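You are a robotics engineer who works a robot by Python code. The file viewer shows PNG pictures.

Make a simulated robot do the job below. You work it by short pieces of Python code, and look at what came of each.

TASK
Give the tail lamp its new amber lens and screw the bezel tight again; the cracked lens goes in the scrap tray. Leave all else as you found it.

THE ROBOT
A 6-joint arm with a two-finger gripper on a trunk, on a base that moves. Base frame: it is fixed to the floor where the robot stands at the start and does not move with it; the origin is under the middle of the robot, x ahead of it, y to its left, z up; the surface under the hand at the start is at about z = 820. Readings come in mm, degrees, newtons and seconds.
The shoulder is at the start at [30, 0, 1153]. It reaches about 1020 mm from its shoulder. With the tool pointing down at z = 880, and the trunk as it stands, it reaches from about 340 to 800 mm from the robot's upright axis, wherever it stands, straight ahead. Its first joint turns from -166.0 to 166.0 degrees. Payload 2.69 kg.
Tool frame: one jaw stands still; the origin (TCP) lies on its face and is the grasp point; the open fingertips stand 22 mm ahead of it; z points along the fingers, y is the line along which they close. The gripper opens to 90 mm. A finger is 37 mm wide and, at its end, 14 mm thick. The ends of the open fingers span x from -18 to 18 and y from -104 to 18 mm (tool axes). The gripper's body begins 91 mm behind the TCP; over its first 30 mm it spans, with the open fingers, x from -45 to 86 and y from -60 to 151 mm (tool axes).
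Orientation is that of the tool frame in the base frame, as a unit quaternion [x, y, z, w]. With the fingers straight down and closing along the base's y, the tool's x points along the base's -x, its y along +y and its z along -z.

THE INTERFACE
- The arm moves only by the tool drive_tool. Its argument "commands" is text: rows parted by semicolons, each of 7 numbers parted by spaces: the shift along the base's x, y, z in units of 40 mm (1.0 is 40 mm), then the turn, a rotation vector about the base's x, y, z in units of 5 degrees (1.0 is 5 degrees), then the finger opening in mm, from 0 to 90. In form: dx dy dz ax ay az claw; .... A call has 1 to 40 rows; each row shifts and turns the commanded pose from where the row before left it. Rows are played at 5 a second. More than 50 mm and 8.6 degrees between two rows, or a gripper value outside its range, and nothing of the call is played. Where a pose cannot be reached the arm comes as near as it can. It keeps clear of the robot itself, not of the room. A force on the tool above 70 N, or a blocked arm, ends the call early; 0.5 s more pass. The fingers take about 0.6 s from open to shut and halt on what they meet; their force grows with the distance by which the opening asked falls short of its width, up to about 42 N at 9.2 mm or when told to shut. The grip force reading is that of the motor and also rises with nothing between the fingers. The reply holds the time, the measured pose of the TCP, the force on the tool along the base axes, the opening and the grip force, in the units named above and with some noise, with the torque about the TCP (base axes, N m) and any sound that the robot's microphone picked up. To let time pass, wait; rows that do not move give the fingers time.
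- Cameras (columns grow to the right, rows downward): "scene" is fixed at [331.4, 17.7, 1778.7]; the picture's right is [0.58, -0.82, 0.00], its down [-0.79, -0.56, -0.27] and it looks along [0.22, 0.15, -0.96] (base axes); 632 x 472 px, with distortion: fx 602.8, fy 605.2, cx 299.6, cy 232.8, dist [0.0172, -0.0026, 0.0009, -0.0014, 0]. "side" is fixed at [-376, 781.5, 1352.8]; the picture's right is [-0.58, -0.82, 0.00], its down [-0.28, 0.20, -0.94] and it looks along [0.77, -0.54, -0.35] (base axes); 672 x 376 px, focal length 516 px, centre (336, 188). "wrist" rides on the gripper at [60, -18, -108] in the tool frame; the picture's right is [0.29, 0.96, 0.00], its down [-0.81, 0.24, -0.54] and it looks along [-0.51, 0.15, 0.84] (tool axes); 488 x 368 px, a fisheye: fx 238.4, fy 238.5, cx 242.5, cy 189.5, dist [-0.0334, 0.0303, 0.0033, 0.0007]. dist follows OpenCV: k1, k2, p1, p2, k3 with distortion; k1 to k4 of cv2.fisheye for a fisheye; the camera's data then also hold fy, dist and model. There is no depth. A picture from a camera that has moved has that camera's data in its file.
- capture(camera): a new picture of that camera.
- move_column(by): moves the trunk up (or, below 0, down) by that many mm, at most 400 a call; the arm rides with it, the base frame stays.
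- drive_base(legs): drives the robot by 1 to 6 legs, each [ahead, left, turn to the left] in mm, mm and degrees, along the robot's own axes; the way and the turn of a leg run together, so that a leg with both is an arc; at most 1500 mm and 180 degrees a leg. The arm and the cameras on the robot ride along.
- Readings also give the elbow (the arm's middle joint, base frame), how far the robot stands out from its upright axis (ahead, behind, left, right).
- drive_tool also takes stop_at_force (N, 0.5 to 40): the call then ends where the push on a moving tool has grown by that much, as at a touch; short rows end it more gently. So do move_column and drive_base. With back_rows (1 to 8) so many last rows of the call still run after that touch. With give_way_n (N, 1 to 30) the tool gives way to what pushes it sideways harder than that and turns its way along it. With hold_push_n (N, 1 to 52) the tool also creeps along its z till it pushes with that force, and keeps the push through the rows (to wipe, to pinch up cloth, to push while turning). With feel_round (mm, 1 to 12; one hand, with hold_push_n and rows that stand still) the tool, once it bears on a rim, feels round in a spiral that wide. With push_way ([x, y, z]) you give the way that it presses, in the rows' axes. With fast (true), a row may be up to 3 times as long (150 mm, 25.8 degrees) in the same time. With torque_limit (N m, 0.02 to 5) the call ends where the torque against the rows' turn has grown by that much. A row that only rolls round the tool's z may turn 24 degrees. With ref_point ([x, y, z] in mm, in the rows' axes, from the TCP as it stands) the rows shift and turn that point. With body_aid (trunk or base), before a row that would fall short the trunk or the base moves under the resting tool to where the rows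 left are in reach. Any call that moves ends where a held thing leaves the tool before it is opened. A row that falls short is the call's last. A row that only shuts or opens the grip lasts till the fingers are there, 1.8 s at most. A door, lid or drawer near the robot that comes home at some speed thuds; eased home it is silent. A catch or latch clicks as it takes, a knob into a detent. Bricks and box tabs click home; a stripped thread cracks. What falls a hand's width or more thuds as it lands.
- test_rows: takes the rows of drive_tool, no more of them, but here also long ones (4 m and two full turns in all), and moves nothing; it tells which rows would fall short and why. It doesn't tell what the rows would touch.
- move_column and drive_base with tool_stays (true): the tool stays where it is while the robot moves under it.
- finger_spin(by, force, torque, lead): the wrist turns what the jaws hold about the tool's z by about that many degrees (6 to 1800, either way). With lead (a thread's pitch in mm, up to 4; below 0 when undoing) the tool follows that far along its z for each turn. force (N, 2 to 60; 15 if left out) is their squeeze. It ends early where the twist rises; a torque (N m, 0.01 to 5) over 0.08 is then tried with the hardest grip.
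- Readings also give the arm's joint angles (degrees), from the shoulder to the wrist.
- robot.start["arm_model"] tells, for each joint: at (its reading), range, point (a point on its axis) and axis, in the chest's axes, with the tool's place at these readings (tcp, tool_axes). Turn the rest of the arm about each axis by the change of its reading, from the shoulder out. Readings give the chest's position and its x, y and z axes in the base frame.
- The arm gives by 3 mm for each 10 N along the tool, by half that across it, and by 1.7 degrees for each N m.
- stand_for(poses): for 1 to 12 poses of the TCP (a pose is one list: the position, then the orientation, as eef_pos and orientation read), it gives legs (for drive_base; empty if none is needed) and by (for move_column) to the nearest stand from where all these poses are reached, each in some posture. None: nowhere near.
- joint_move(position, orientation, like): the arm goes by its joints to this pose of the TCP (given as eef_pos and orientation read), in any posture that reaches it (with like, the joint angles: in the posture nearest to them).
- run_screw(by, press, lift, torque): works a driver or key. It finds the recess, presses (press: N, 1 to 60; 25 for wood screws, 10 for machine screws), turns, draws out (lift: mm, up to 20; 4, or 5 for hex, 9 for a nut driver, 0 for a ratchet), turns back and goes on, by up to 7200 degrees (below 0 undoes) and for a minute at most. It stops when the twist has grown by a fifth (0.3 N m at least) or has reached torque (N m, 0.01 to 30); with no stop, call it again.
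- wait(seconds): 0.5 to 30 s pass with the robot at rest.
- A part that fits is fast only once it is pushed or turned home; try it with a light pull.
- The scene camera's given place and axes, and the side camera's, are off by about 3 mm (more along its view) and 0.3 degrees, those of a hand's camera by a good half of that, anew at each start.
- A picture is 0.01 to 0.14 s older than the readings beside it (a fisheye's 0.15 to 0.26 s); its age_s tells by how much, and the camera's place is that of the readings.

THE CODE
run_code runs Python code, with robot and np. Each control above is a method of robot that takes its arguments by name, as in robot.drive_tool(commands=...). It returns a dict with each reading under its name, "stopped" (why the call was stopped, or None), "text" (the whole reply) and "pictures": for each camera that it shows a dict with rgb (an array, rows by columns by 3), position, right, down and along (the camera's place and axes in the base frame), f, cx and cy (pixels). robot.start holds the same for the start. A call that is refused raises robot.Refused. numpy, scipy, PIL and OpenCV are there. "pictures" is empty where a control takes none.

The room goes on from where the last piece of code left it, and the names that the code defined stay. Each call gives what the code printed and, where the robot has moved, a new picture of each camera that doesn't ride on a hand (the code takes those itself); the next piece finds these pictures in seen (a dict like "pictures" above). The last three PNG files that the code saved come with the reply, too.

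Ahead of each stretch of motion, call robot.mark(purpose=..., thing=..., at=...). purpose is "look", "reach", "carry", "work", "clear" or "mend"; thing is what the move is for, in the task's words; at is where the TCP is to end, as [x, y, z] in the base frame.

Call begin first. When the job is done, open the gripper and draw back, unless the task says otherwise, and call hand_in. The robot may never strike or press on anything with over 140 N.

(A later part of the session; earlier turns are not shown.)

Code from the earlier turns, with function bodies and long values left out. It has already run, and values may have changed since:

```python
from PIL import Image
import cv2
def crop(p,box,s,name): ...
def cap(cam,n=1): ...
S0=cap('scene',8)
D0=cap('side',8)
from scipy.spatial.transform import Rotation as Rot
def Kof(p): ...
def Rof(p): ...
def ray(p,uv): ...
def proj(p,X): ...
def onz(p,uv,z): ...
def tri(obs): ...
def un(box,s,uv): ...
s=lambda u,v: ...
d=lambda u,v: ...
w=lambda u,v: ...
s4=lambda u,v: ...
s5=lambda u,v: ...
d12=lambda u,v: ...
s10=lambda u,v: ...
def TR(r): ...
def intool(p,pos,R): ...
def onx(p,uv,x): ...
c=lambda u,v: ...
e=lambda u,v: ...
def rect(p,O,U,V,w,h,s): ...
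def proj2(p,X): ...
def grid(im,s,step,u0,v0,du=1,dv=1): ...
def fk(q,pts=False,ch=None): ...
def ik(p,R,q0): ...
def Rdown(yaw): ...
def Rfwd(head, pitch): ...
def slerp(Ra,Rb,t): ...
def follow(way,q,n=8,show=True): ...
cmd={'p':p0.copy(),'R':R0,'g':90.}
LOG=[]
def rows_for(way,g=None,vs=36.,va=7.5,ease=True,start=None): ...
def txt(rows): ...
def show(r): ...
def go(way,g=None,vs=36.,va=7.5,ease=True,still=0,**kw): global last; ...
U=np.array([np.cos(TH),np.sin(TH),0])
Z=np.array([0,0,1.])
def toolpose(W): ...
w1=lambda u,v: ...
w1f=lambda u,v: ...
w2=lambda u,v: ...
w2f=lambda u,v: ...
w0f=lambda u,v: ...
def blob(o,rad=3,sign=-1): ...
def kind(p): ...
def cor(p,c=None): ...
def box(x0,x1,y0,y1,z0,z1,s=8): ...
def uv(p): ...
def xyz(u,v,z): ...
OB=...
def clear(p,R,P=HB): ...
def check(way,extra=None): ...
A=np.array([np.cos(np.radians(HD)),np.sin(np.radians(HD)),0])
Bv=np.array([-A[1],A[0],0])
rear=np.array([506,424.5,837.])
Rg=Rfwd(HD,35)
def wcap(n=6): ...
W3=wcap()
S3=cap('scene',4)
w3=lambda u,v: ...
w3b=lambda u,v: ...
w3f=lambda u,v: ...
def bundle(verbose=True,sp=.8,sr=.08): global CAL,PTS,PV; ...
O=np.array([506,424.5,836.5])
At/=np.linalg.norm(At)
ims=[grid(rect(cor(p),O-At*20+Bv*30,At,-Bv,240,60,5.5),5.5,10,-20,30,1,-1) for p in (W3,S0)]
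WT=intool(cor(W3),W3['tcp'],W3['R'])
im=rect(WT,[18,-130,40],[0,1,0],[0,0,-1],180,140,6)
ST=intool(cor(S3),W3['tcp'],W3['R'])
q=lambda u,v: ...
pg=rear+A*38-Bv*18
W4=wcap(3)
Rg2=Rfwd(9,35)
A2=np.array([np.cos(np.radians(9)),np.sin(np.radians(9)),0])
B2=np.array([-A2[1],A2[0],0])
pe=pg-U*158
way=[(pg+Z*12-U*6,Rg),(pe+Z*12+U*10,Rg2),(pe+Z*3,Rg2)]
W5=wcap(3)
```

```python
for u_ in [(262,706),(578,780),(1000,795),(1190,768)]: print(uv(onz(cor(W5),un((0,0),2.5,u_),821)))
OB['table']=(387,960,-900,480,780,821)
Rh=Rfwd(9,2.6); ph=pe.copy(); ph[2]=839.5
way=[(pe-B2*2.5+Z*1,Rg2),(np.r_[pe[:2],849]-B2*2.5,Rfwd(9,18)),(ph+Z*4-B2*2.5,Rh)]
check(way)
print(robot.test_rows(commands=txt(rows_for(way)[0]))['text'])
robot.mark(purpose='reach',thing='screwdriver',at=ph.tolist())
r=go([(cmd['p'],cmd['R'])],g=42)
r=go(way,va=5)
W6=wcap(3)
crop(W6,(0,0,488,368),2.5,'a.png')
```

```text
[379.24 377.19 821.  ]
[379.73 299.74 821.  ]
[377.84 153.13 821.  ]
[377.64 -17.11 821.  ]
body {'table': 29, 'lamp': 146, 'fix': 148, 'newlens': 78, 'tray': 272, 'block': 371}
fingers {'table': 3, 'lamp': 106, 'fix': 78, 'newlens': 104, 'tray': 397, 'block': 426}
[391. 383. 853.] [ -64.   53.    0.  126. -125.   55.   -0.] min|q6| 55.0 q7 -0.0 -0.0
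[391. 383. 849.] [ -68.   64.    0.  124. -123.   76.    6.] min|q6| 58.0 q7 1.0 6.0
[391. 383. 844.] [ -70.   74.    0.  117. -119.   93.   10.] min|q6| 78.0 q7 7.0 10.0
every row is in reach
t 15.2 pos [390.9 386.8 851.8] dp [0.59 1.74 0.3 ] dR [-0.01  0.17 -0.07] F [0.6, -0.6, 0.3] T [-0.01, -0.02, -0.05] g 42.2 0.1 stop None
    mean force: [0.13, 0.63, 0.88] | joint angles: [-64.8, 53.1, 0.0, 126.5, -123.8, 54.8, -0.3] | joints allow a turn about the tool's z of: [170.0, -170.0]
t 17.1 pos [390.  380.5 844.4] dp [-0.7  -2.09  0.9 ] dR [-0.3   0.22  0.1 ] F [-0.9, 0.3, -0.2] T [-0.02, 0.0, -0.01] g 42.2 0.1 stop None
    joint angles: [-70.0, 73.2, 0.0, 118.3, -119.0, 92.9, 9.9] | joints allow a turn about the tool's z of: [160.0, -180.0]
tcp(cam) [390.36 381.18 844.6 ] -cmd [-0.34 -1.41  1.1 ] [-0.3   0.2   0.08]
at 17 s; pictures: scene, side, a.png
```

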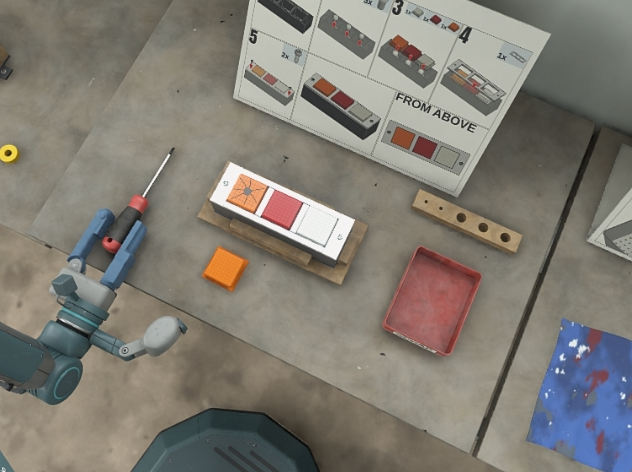

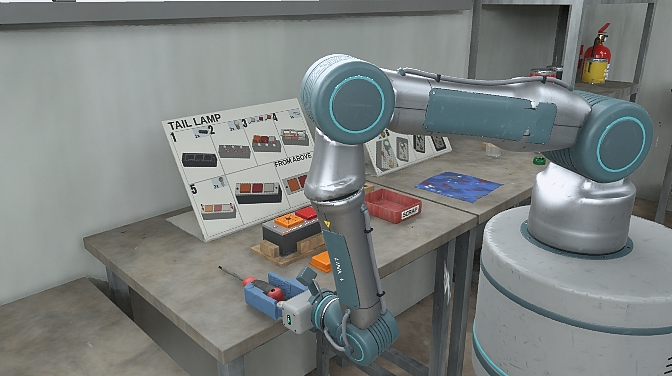

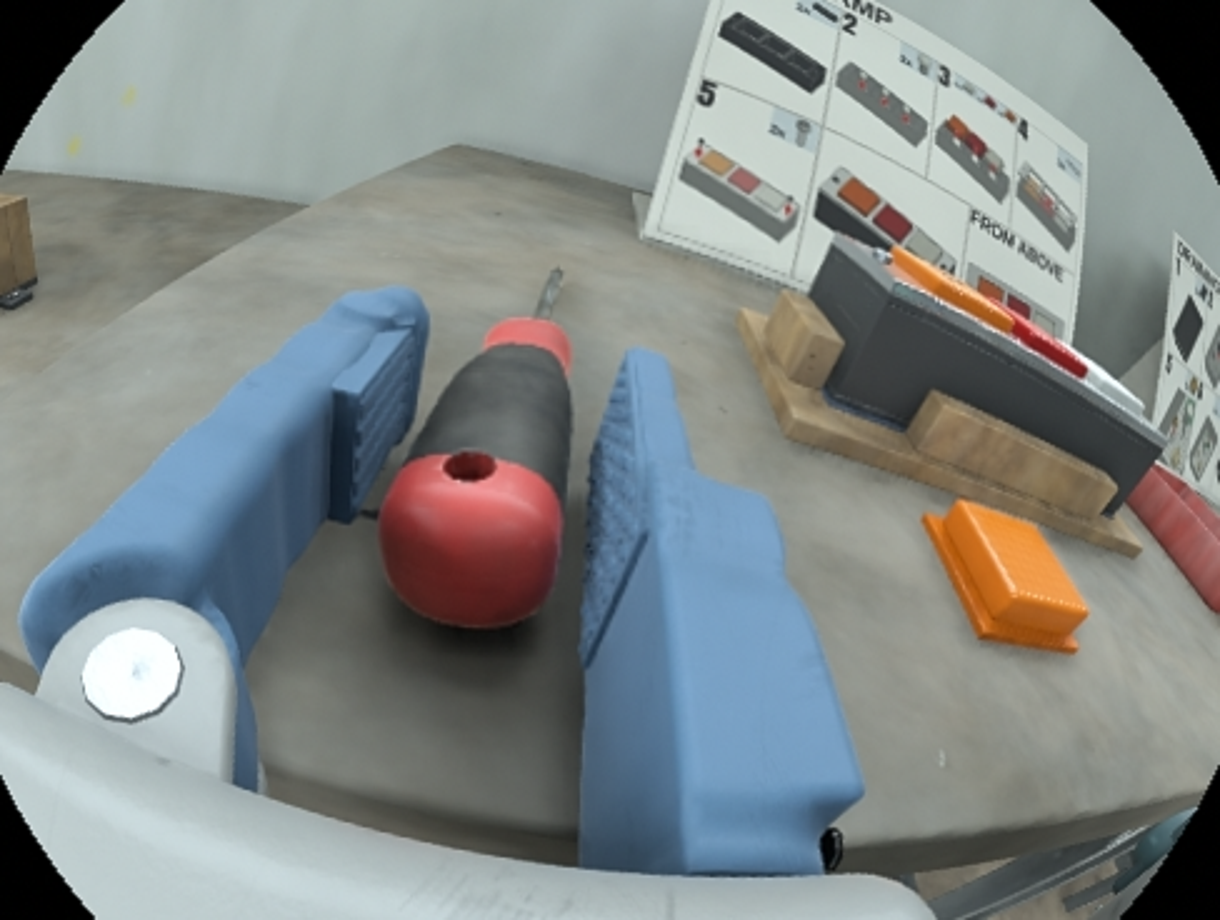

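```python
WT=intool(cor(W6),W6['tcp'],W6['R'])
im1=grid(rect(WT,[-8.5,-50,-60],[0,0,1],[0,1,0],240,60,5.5),5.5,10,-60,-50)
r=go([(ph+B2*0.5,Rh)],vs=2.5,ease=False,stop_at_force=4,still=2)
print(r['contact_force'])
if not r['stopped']:
    r=go([(cmd['p'],cmd['R'])],g=0,still=1)
W7=wcap(6); S7=cap('scene',4); D7=cap('side',4)
WT=intool(cor(W7),W7['tcp'],W7['R'])
im2=grid(rect(WT,[-5,-50,-60],[0,0,1],[0,1,0],240,60,5.5),5.5,10,-60,-50)
Image.fromarray(np.vstack([im1,im2])).save('a.png')
crop(W7,(130,80,290,270),6,'b.png')
```

```text
t 18.1 pos [391.8 385.3 838.7] dp [ 1.57 -0.26 -0.8 ] dR [-0.3   0.14 -0.07] F [-0.6, 0.7, 0.0] T [-0.02, -0.01, 0.0] g 42.2 0.0 stop None
    mean force: [0.41, 0.03, 0.02] | joint angles: [-70.1, 73.8, 0.0, 117.2, -118.9, 92.7, 9.6] | joints allow a turn about the tool's z of: [160.0, -180.0]
[-0.6, 0.7, 0.0]
t 19.1 pos [391.4 385.6 838.9] dp [ 1.17  0.04 -0.6 ] dR [ 0.06 -0.16  0.08] F [1.2, 0.7, 1.2] T [0.09, -0.02, 0.03] g 31.9 42.3 stop None
    mean force: [0.38, 0.65, 1.05] | joint angles: [-70.2, 74.0, 0.0, 117.1, -118.8, 93.0, 9.8] | joints allow a turn about the tool's z of: [160.0, -180.0]
tcp(cam) [390.76 384.96 839.58] -cmd [ 0.53 -0.6   0.08] [ 0.01 -0.06  0.04]
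at 19 s; pictures: scene, side, a.png, b.png
```

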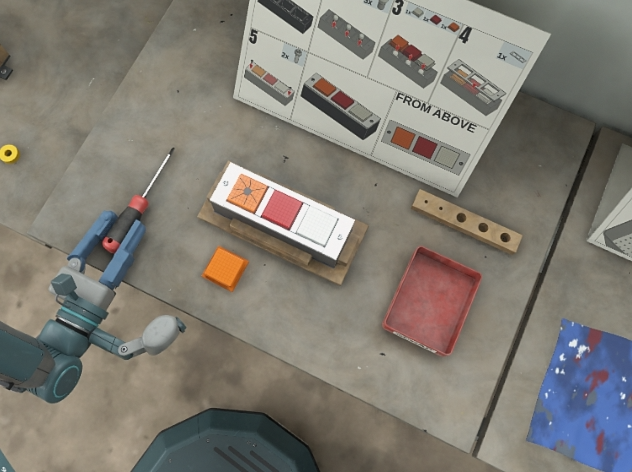

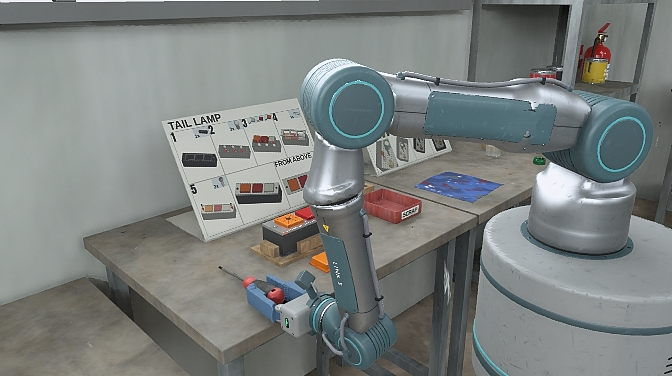

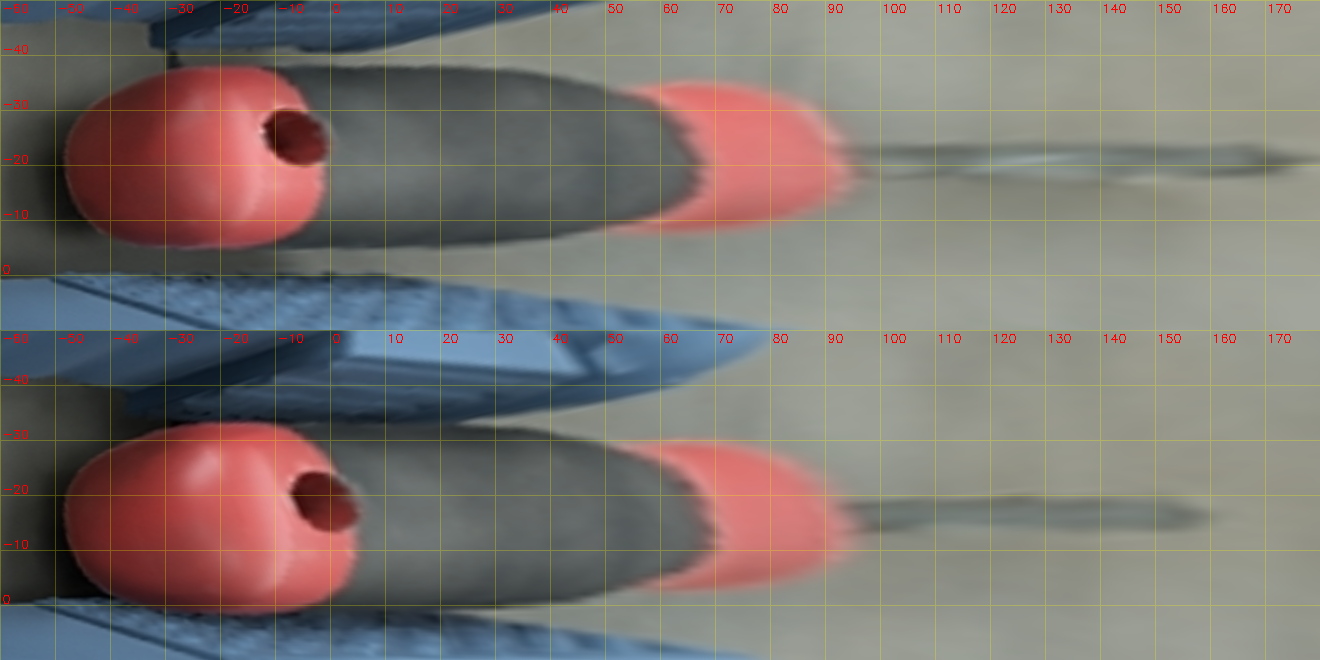

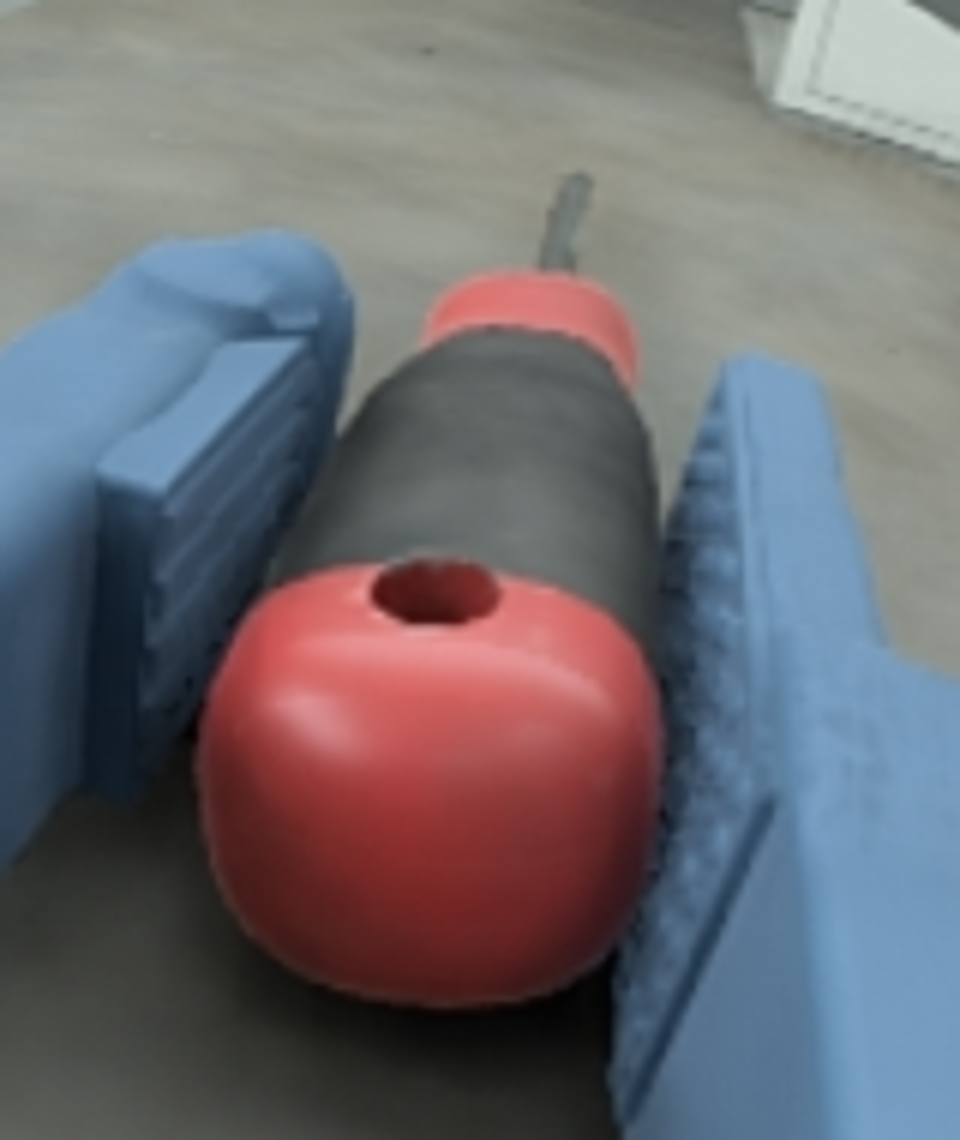

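```python
crop(S7,(155,135,190,170),20,'a.png')
tipuv=un((130,80),6,(581,175))
WT=intool(cor(W7),W7['tcp'],W7['R'])
for z_ in(160,164,168): print(onz(WT,tipuv,z_))
ST=intool(cor(S7),cmd['p'],cmd['R'])
im=grid(rect(ST,[-5,-50,-60],[0,0,1],[0,1,0],240,60,5.5),5.5,10,-60,-50); Image.fromarray(im).save('a.png')
TIP=onz(WT,tipuv,164)
DRVP=np.array([[TIP[0],TIP[1],z_] for z_ in np.linspace(60,164,15)])
SL=PTS['scrL'].copy(); SR=PTS['scrR'].copy()
Rs=Rdown(40)
ps=SL+Z*22-Rs.apply(TIP)
way=[(ph+Z*60,Rfwd(9,6)),([430,360,1040],Rfwd(0,45)),([500,320,1085],Rfwd(-55,78)),(ps,Rs)]
check(way,DRVP)
print(len(rows_for(way)[0]),robot.test_rows(commands=txt(rows_for(way)[0]))['text'])
```

```text
[ -5.63 -16.34 160.  ]
[ -6.6  -16.34 164.  ]
[ -7.57 -16.34 168.  ]
body {'table': 29, 'lamp': 181, 'fix': 163, 'newlens': 78, 'tray': 278, 'block': 394}
fingers {'table': 0, 'lamp': 103, 'fix': 84, 'newlens': 107, 'tray': 314, 'block': 315}
held {'table': 4, 'lamp': 13, 'fix': 57, 'newlens': 110, 'tray': 313, 'block': 303}
[390. 385. 900.] [ -70.   63.    0.  124. -120.   88.    7.] min|q6| 88.0 q7 7.0 9.0
[ 430.  360. 1040.] [-57.  24.   0. 125. -86.  36. -47.] min|q6| 36.0 q7 -47.0 4.0
[ 500.  320. 1085.] [-39.  30.   0.  93. -14.  59. -78.] min|q6| 36.0 q7 -78.0 -54.0
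[ 520.  306. 1077.] [-32.  31.   0.  92.   0.  58.  -8.] min|q6| 58.0 q7 -70.0 -8.0
28 every row is in reach
at 19 s; pictures: scene, side, a.png
```

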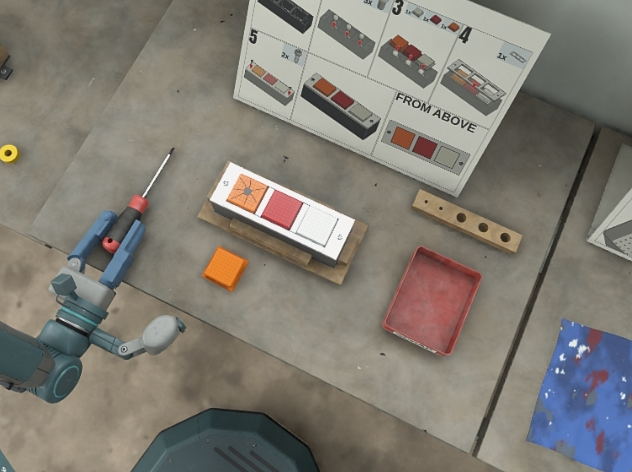

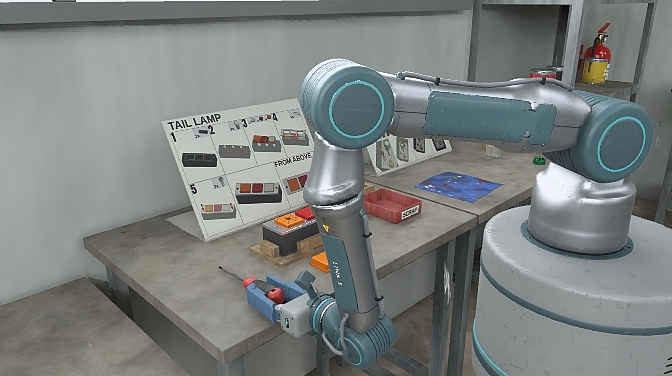

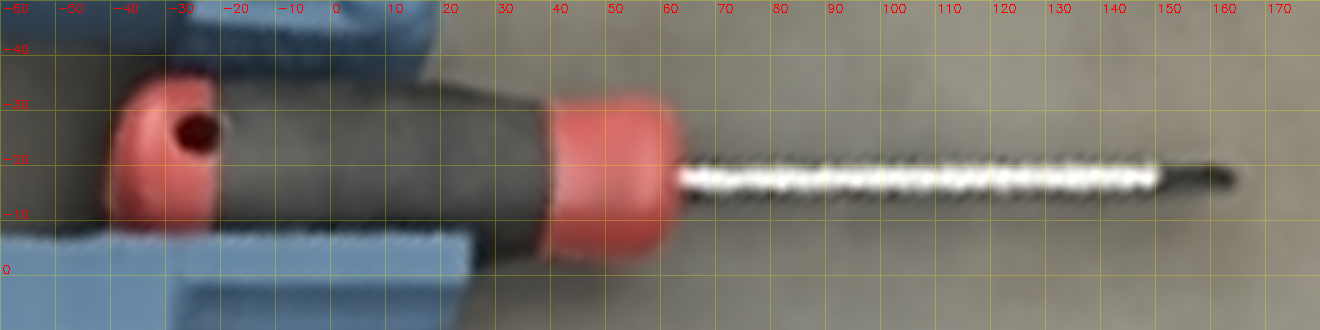

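```python
TIP=np.array([-6.8,-16.4,164.5])
Rs=Rdown(62)
ps=SL+Z*14-Rs.apply(TIP)
way=[(ph+Z*60,Rfwd(9,6)),([430,360,1045],Rfwd(0,45)),([500,320,1095],Rfwd(-55,78)),(ps+Z*14,Rs),(ps,Rs)]
robot.mark(purpose='carry',thing='screwdriver to the left bezel screw',at=ps.tolist())
r=go(way,still=1)
W8=wcap(8); S8=cap('scene',4); D8=cap('side',8)
def mark_crop(p,Xs,ctr,half,s_,name=None):
    c_=np.round(proj(cor(p),ctr)[0]).astype(int); bx=(c_[0]-half,c_[1]-half,c_[0]+half,c_[1]+half)
    im=np.array(Image.fromarray(p['rgb']).crop(bx).resize((2*half*s_,2*half*s_),Image.BICUBIC))
    for X,col in zip(Xs,[(255,0,0),(0,255,0),(0,128,255),(255,255,0)]*9):
        q_=(proj(cor(p),X)[0]-bx[:2]+.5)*s_; cv2.circle(im,(int(q_[0]),int(q_[1])),3,col,-1)
    print('box',bx,s_)
    if name: Image.fromarray(im).save(name)
    return im
tw=W8['tcp']+W8['R'].apply(TIP); tc=cmd['p']+cmd['R'].apply(TIP)
mark_crop(W8,[SL,tw,tw-Z*14],SL,30,16,'a.png'); mark_crop(D8,[SL,tc],SL+Z*25,30,16,'b.png')
crop(W8,(0,0,488,368),2.5,'c.png')
```

```text
t 25.0 pos [ 519.1  298.5 1069. ] dp [ 1.23 -1.23 -0.01] dR [-0.06  0.1   0.36] F [-0.2, 0.2, -1.7] T [-0.02, 0.0, -0.01] g 31.9 42.2 stop None
    joint angles: [-31.5, 29.9, 0.0, 93.7, 0.0, 56.4, -30.9] | joints allow a turn about the tool's z of: [200.0, -140.0]
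tcp(cam) [ 518.34  299.47 1071.97] -cmd [ 0.47 -0.27  2.95] [0.08 0.1  0.41]
box (np.int64(197), np.int64(76), np.int64(257), np.int64(136)) 16
box (np.int64(244), np.int64(185), np.int64(304), np.int64(245)) 16
at 25 s; pictures: scene, side, a.png, b.png, c.png
```

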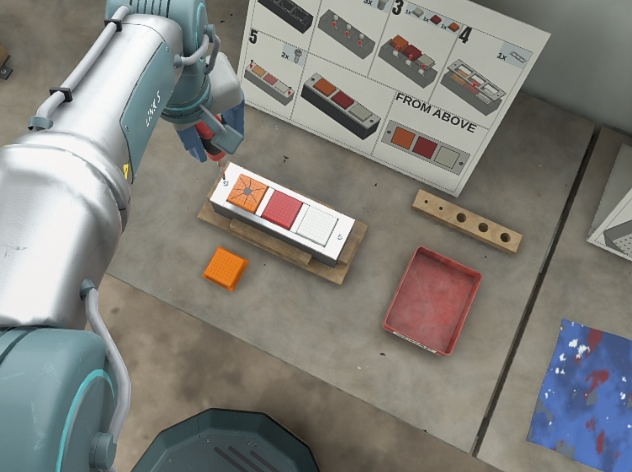

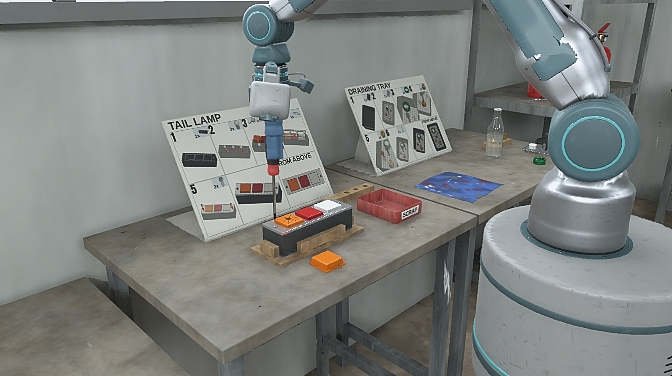

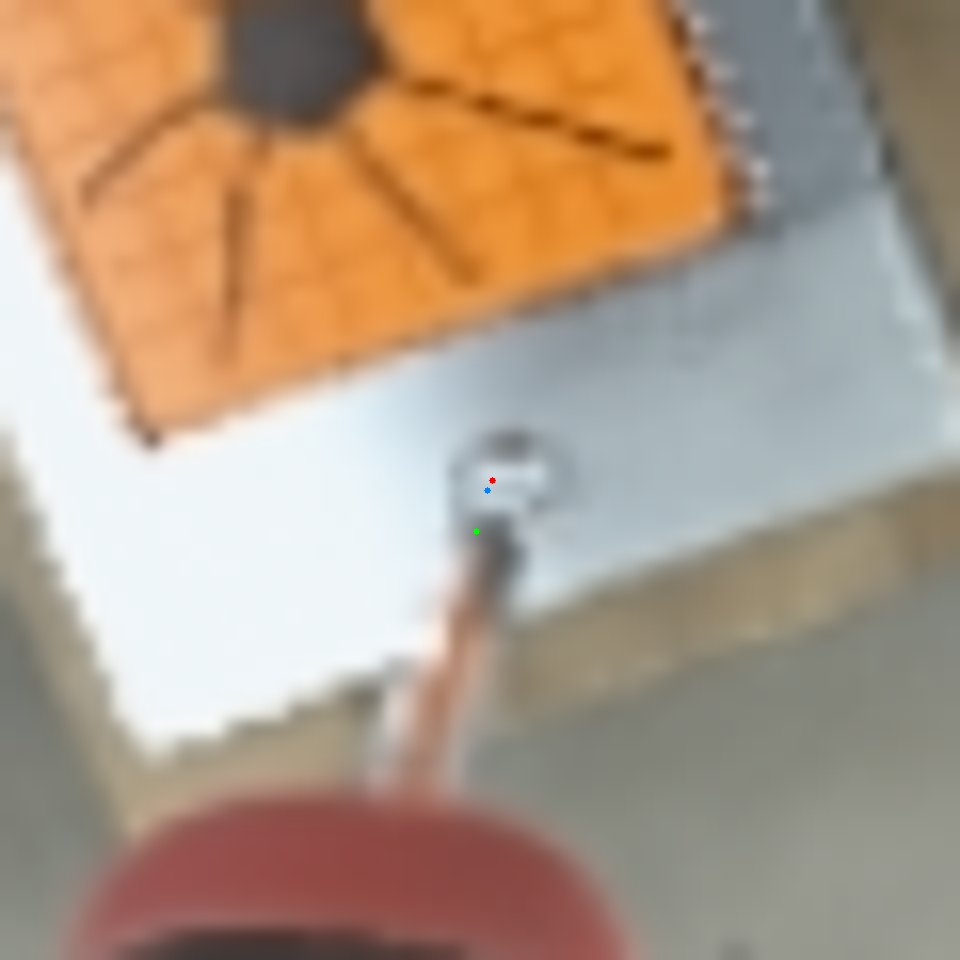

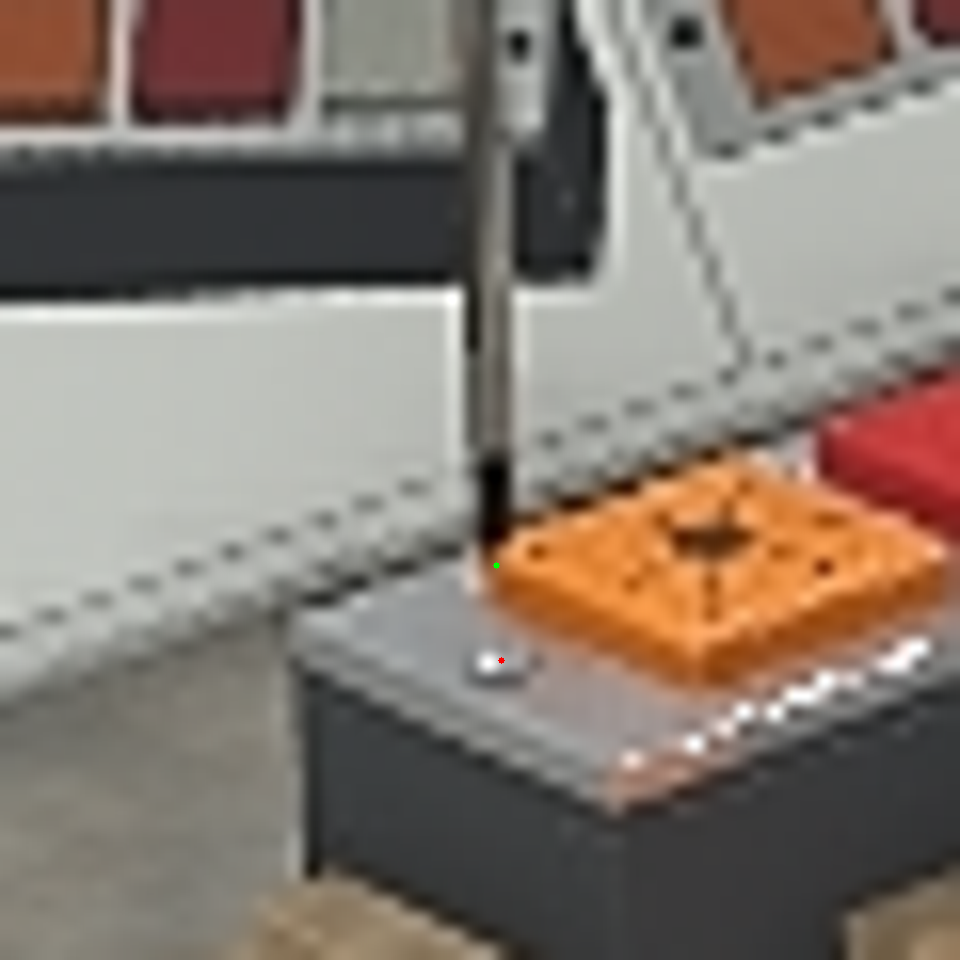

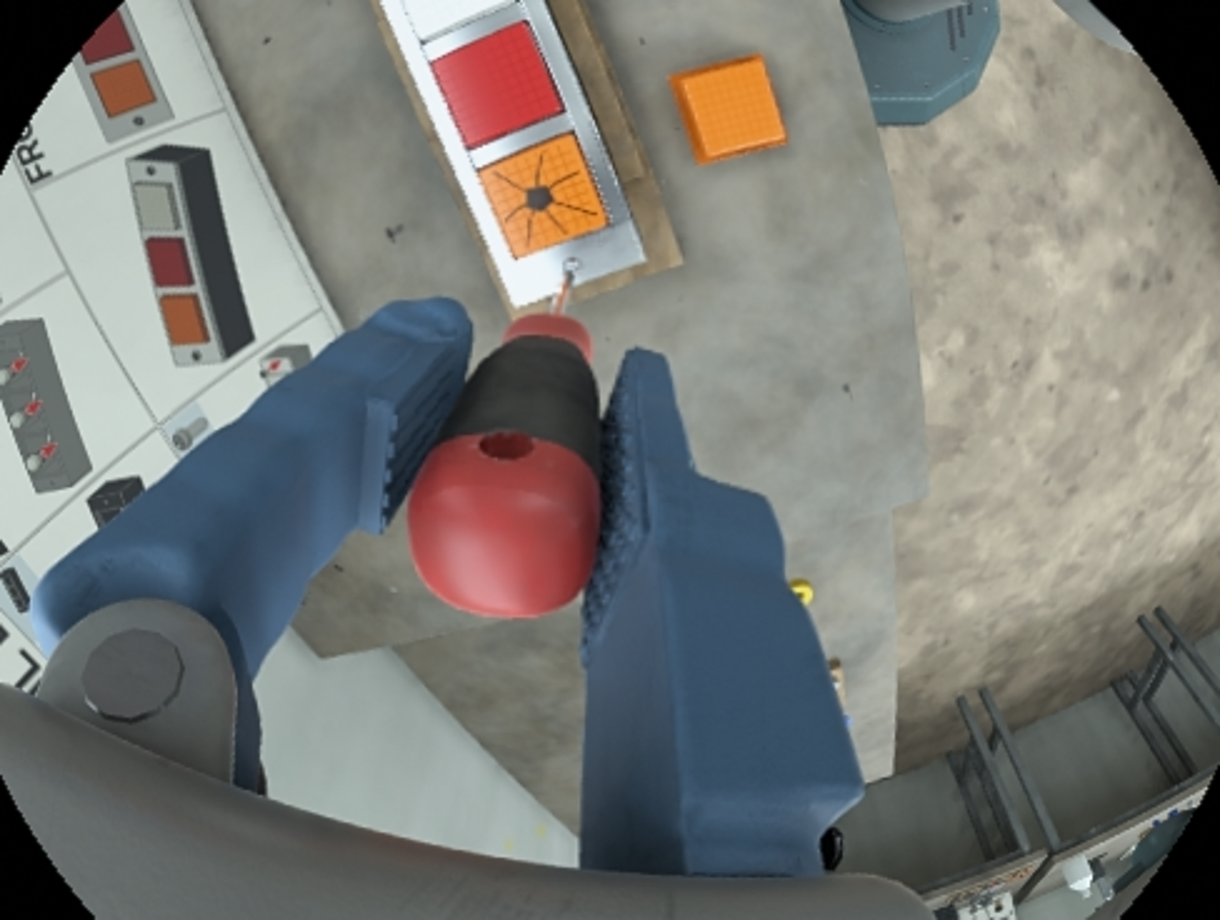

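```python
robot.mark(purpose='work',thing='left bezel screw',at=(ps-Z*14).tolist())
r=go([(ps-Z*8,Rs)],vs=4,ease=False)
PSL=(cmd['p'].copy(),cmd['R'])
r=robot.run_screw(by=-2520,press=10,lift=4); last=r; print(r['text'])
cmd['p'],cmd['R']=TR(r)
W9=wcap(8); S9=cap('scene',4); D9=cap('side',8)
TIP=np.array([-7.2,-14.8,164.5])
tw=W9['tcp']+W9['R'].apply(TIP); tc=cmd['p']+cmd['R'].apply(TIP); print(tw,tc)
mark_crop(W9,[SL,tw],SL,30,16,'a.png'); mark_crop(D9,[SL,tc],SL+Z*25,30,16,'b.png')
crop(W9,(0,0,488,368),2.5,'c.png')
```

```text
t 25.8 pos [ 519.9  299.6 1063.1] dp [ 2.03 -0.13  2.09] dR [-0.12  0.2   0.36] F [0.2, 0.1, -0.8] T [0.02, 0.05, -0.01] g 31.9 41.6 stop None
    joint angles: [-31.5, 30.4, 0.0, 94.2, 0.0, 55.4, -30.9] | joints allow a turn about the tool's z of: [200.0, -140.0]
t: 83.0
eef_pos: [534.4, 297.9, 1061.7]
orientation: [0.969, -0.24, 0.008, 0.05]
contact_force: [0.1, -0.2, -0.9]
ft_torque: [0.0, 0.0, -0.01]
gripper_width: 31.9
finger_force: 42.5
joint angles: [-32.5, 33.7, 0.0, 88.7, -5.3, 61.1, -116.9]
elbow: [245.3, 140.2, 1470.6]
trunk travel left (down, up): [-222.0, 318.0]
robot x, y, heading: [2.4, 1.8, -0.2]
stands out: [620.0, 270.0, 382.0, 270.0]
chest position: [2.6, 2.3, 1151.5]
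chest axes: [[1.0, 0.0, -0.0029], [0.0, 1.0, -0.0016], [0.0029, 0.0016, 1.0]]
turned: -708.0
tcp(cam) [ 533.91  297.42 1062.06] -cmd [-0.49 -0.48  0.36] [-0.1   0.   -0.04]
[533.03 296.92 896.74] [533.53 297.68 896.38]
box (np.int64(196), np.int64(76), np.int64(256), np.int64(136)) 16
box (np.int64(244), np.int64(185), np.int64(304), np.int64(245)) 16
at 83 s; pictures: scene, side, a.png, b.png, c.png
```

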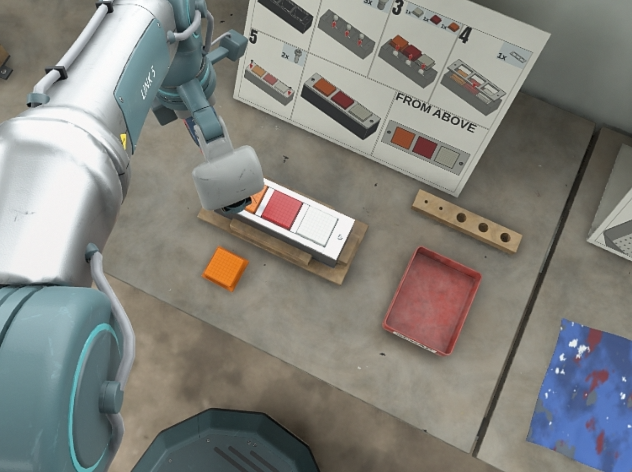

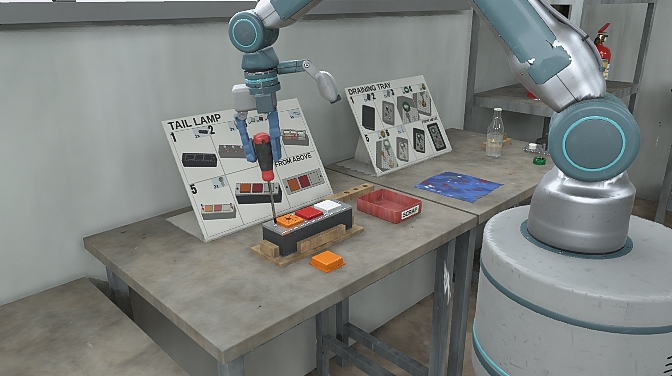

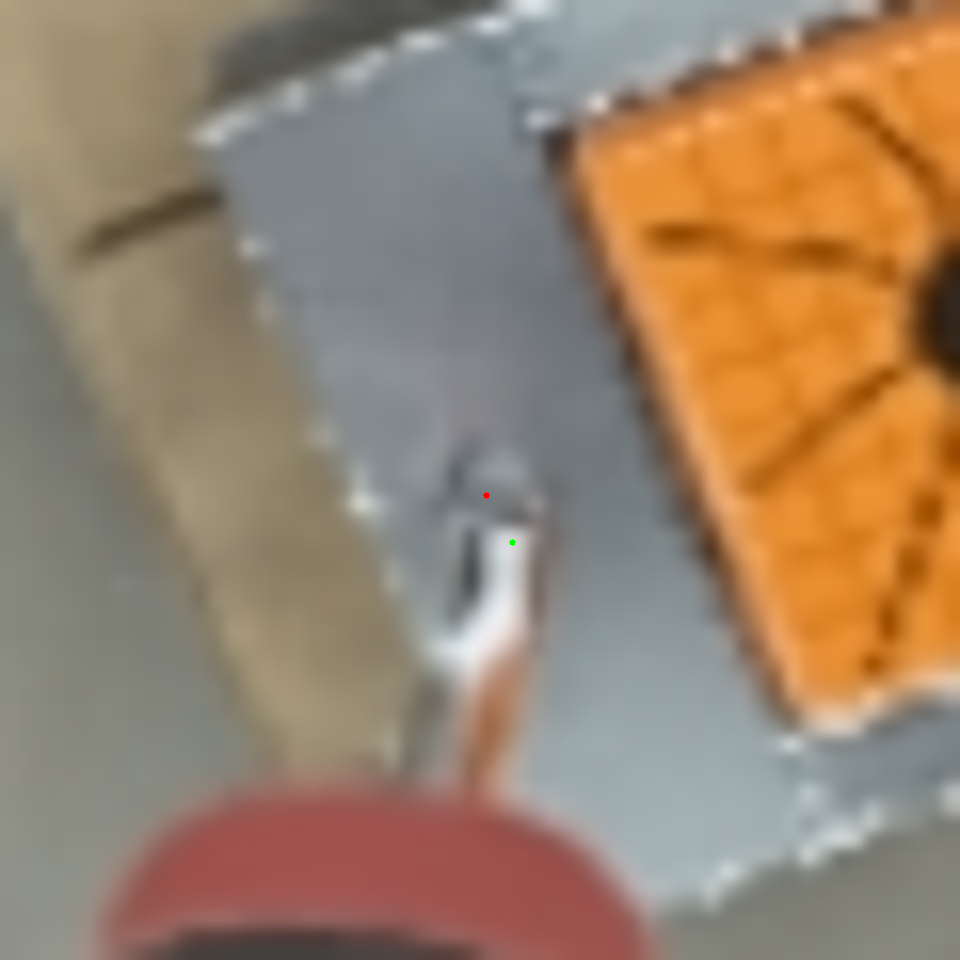

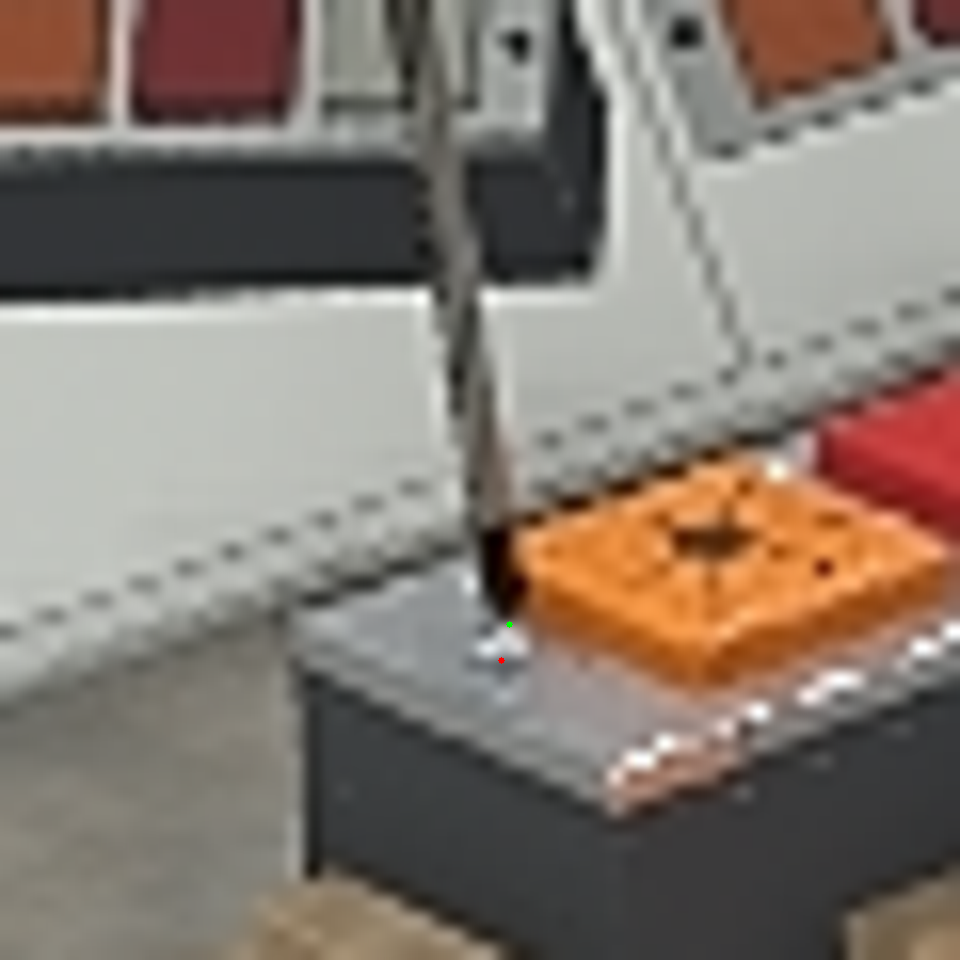

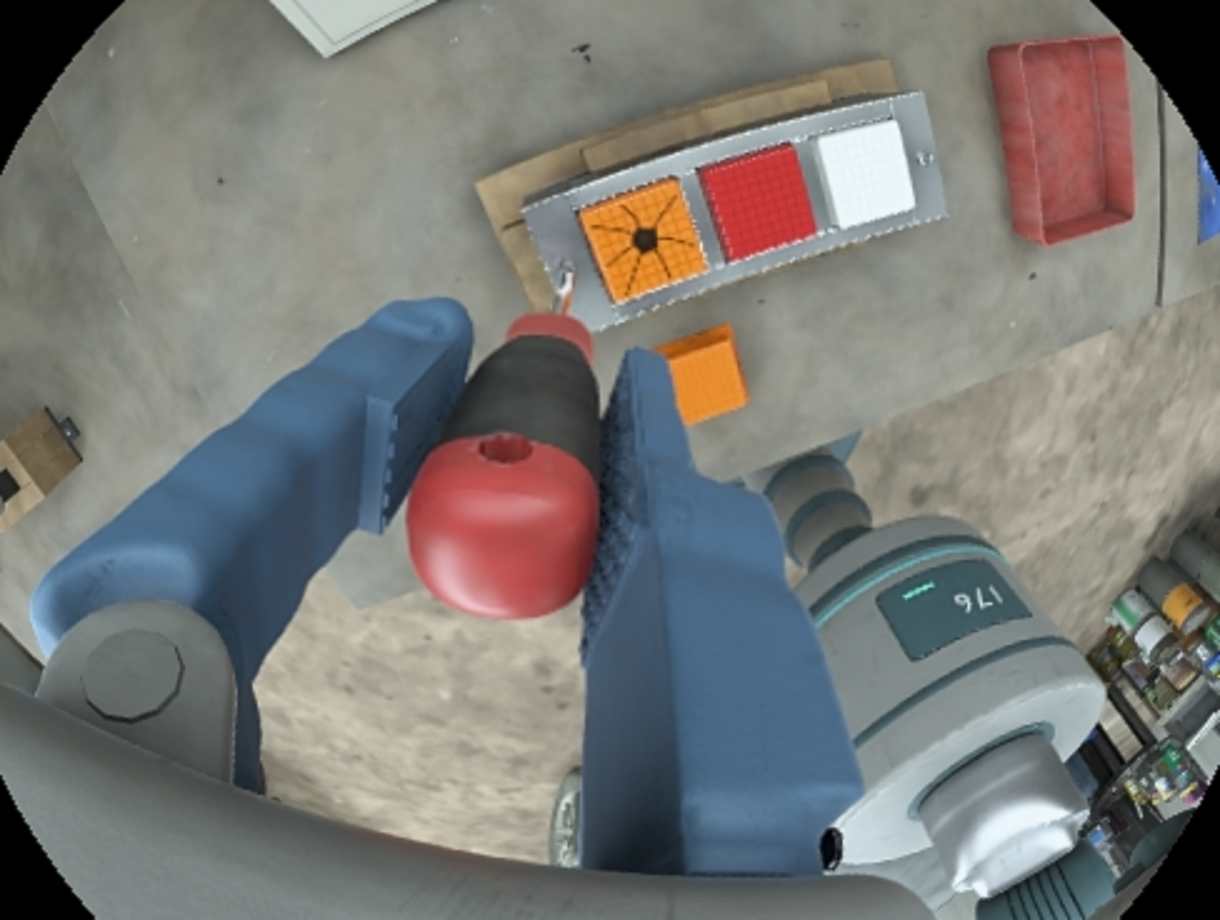

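```python
def resync(r,W=None):
    p,R=TR(r)
    if W is None: W=robot.capture(camera='wrist')['pictures']['wrist']
    p2,R2=toolpose(W); cmd['p']=(p+p2)/2; cmd['R']=slerp(R,R2,.5)
resync(last,W9)
TIP=np.array([-6.8,-15.1,164.5])
def yaw_of(R): 
    y=R.apply([0,1,0]); return np.degrees(np.arctan2(-y[0],y[1]))
def tipnow(): return cmd['p']+cmd['R'].apply(TIP)
def play(rows,ref=None,quiet=False,**kw):
    # rows: (shift mm xyz, rotvec deg xyz) about ref point given in tool axes
    global last
    ref=TIP if ref is None else ref
    T=[np.r_[np.array(a[:3],float)/40,np.array(a[3:6],float)/5,cmd['g']] for a in rows]
    r=robot.drive_tool(commands=txt(T),ref_point=cmd['R'].apply(ref).tolist(),**kw)
    t=cmd['p']+cmd['R'].apply(ref); R=cmd['R']
    for a in rows: t=t+np.array(a[:3],float); R=Rot.from_rotvec(np.radians(a[3:6]))*R
    cmd['p']=t-R.apply(ref); cmd['R']=R; last=r; LOG.append(r)
    if not quiet: show(r)
    if r['stopped']: print('STOP',r['stopped']); resync(r)
    return r
def roll(total,step=23.):
    n=int(np.ceil(abs(total)/step+1)); w_=np.ones(n); w_[0]=w_[-1]=.5
    return [[0,0,0,0,0,total*x/w_.sum()] for x in w_]
y0=yaw_of(cmd['R']); print(y0,tipnow())
tgt=np.r_[SL[:2]+[-.8,-.3],898.5]
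dR=np.degrees((Rdown(y0)*cmd['R'].inv()).as_rotvec()); dt=tgt-tipnow()
rows=[np.r_[dt/2,dR/2]]*2+roll(-100-y0)
robot.mark(purpose='work',thing='left bezel screw',at=(tgt+Z*160).tolist())
try:
    r=play(rows)
except robot.Refused as e_: print(e_)
W10=wcap(8); D10=cap('side',6)
def tipcheck(W,D,S,fn='a.png'):
    tw=W['tcp']+W['R'].apply(TIP); tc=tipnow(); print('tip by cam',tw,'cmd',tc)
    a=mark_crop(W,[S,tw,np.r_[tw[:2],S[2]]],S,20,16); b=mark_crop(D,[S,tc],S+Z*10,20,16)
    Image.fromarray(np.hstack([a,b])).save(fn)
tipcheck(W10,D10,SL+Z*1.5)
```

```text
152.04803441503165 [533.77 297.38 896.55]
row 3 steps farther than a row can; nothing moved
tcp(cam) [ 533.91  297.42 1062.06] -cmd [-0.25 -0.24  0.18] [-0.05  0.   -0.02]
tip by cam [533.52 297.   896.73] cmd [533.77 297.38 896.55]
box (np.int64(206), np.int64(87), np.int64(246), np.int64(127)) 16
box (np.int64(255), np.int64(201), np.int64(295), np.int64(241)) 16
at 83 s; pictures: scene, side, a.png
```

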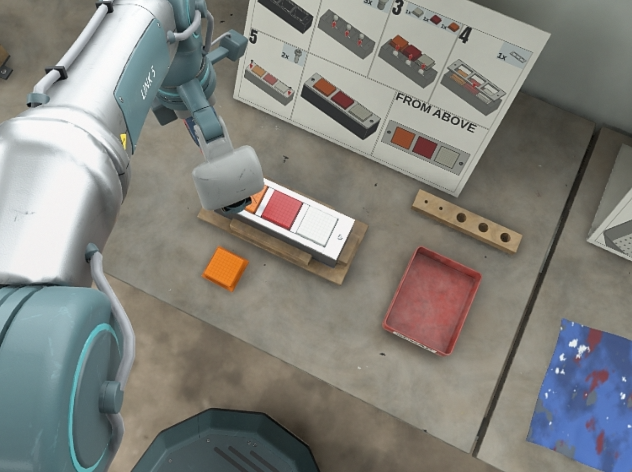

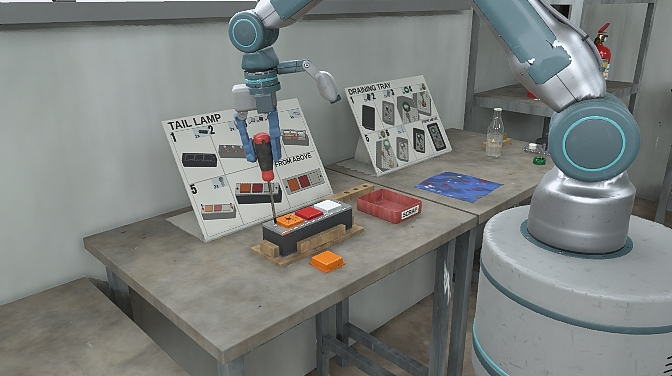

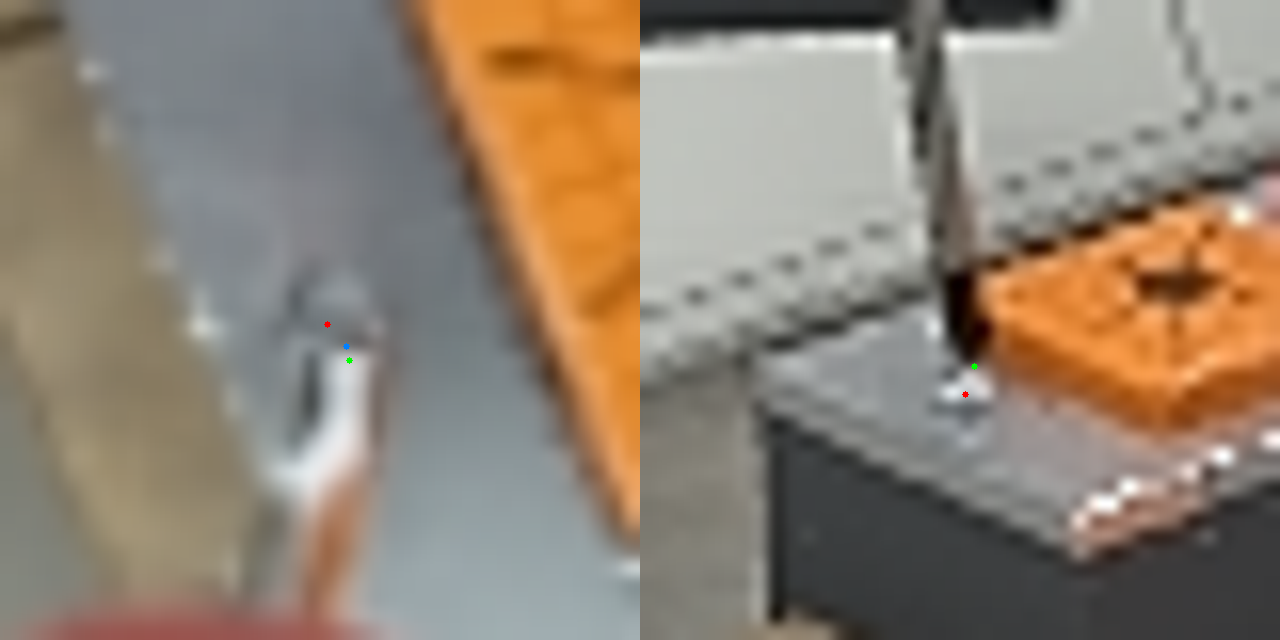

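```python
r=play([np.r_[dt/2,dR/2]]*2)
FAST=False
try:
    r=play(roll(-100-y0))
except robot.Refused as e_:
    print(e_); FAST=True
    r=play(roll(-100-y0),fast=True)
W10=wcap(8); D10=cap('side',6)
tipcheck(W10,D10,SL+Z*1.5)
```

```text
t 83.9 pos [ 534.2  282.8 1063. ] dp [0.53 1.59 0.  ] dR [0.03 0.11 0.3 ] F [-0.8, 0.1, -1.0] T [-0.01, 0.02, -0.01] g 31.9 41.1 stop None
    joint angles: [-29.2, 30.8, 0.0, 93.4, 0.2, 55.6, -123.2] | joints allow a turn about the tool's z of: [290.0, -50.0]
row 1 steps farther than a row can; nothing moved
t 86.7 pos [ 549.9  303.4 1063.8] dp [-0.89  1.59  0.8 ] dR [-0.41 -0.05  0.27] F [-0.7, 0.3, -0.3] T [0.01, -0.02, -0.01] g 31.9 41.6 stop None
    joint angles: [-30.4, 34.0, 0.0, 87.8, -0.5, 58.3, 130.3] | joints allow a turn about the tool's z of: [40.0, -300.0]
tcp(cam) [ 550.36  301.15 1064.62] -cmd [-0.44 -0.66  1.62] [-0.57 -0.01  0.21]
tip by cam [534.36 295.39 900.17] cmd [534.74 297.74 898.5 ]
box (np.int64(209), np.int64(85), np.int64(249), np.int64(125)) 16
box (np.int64(255), np.int64(201), np.int64(295), np.int64(241)) 16
at 87 s; pictures: scene, side, a.png
```

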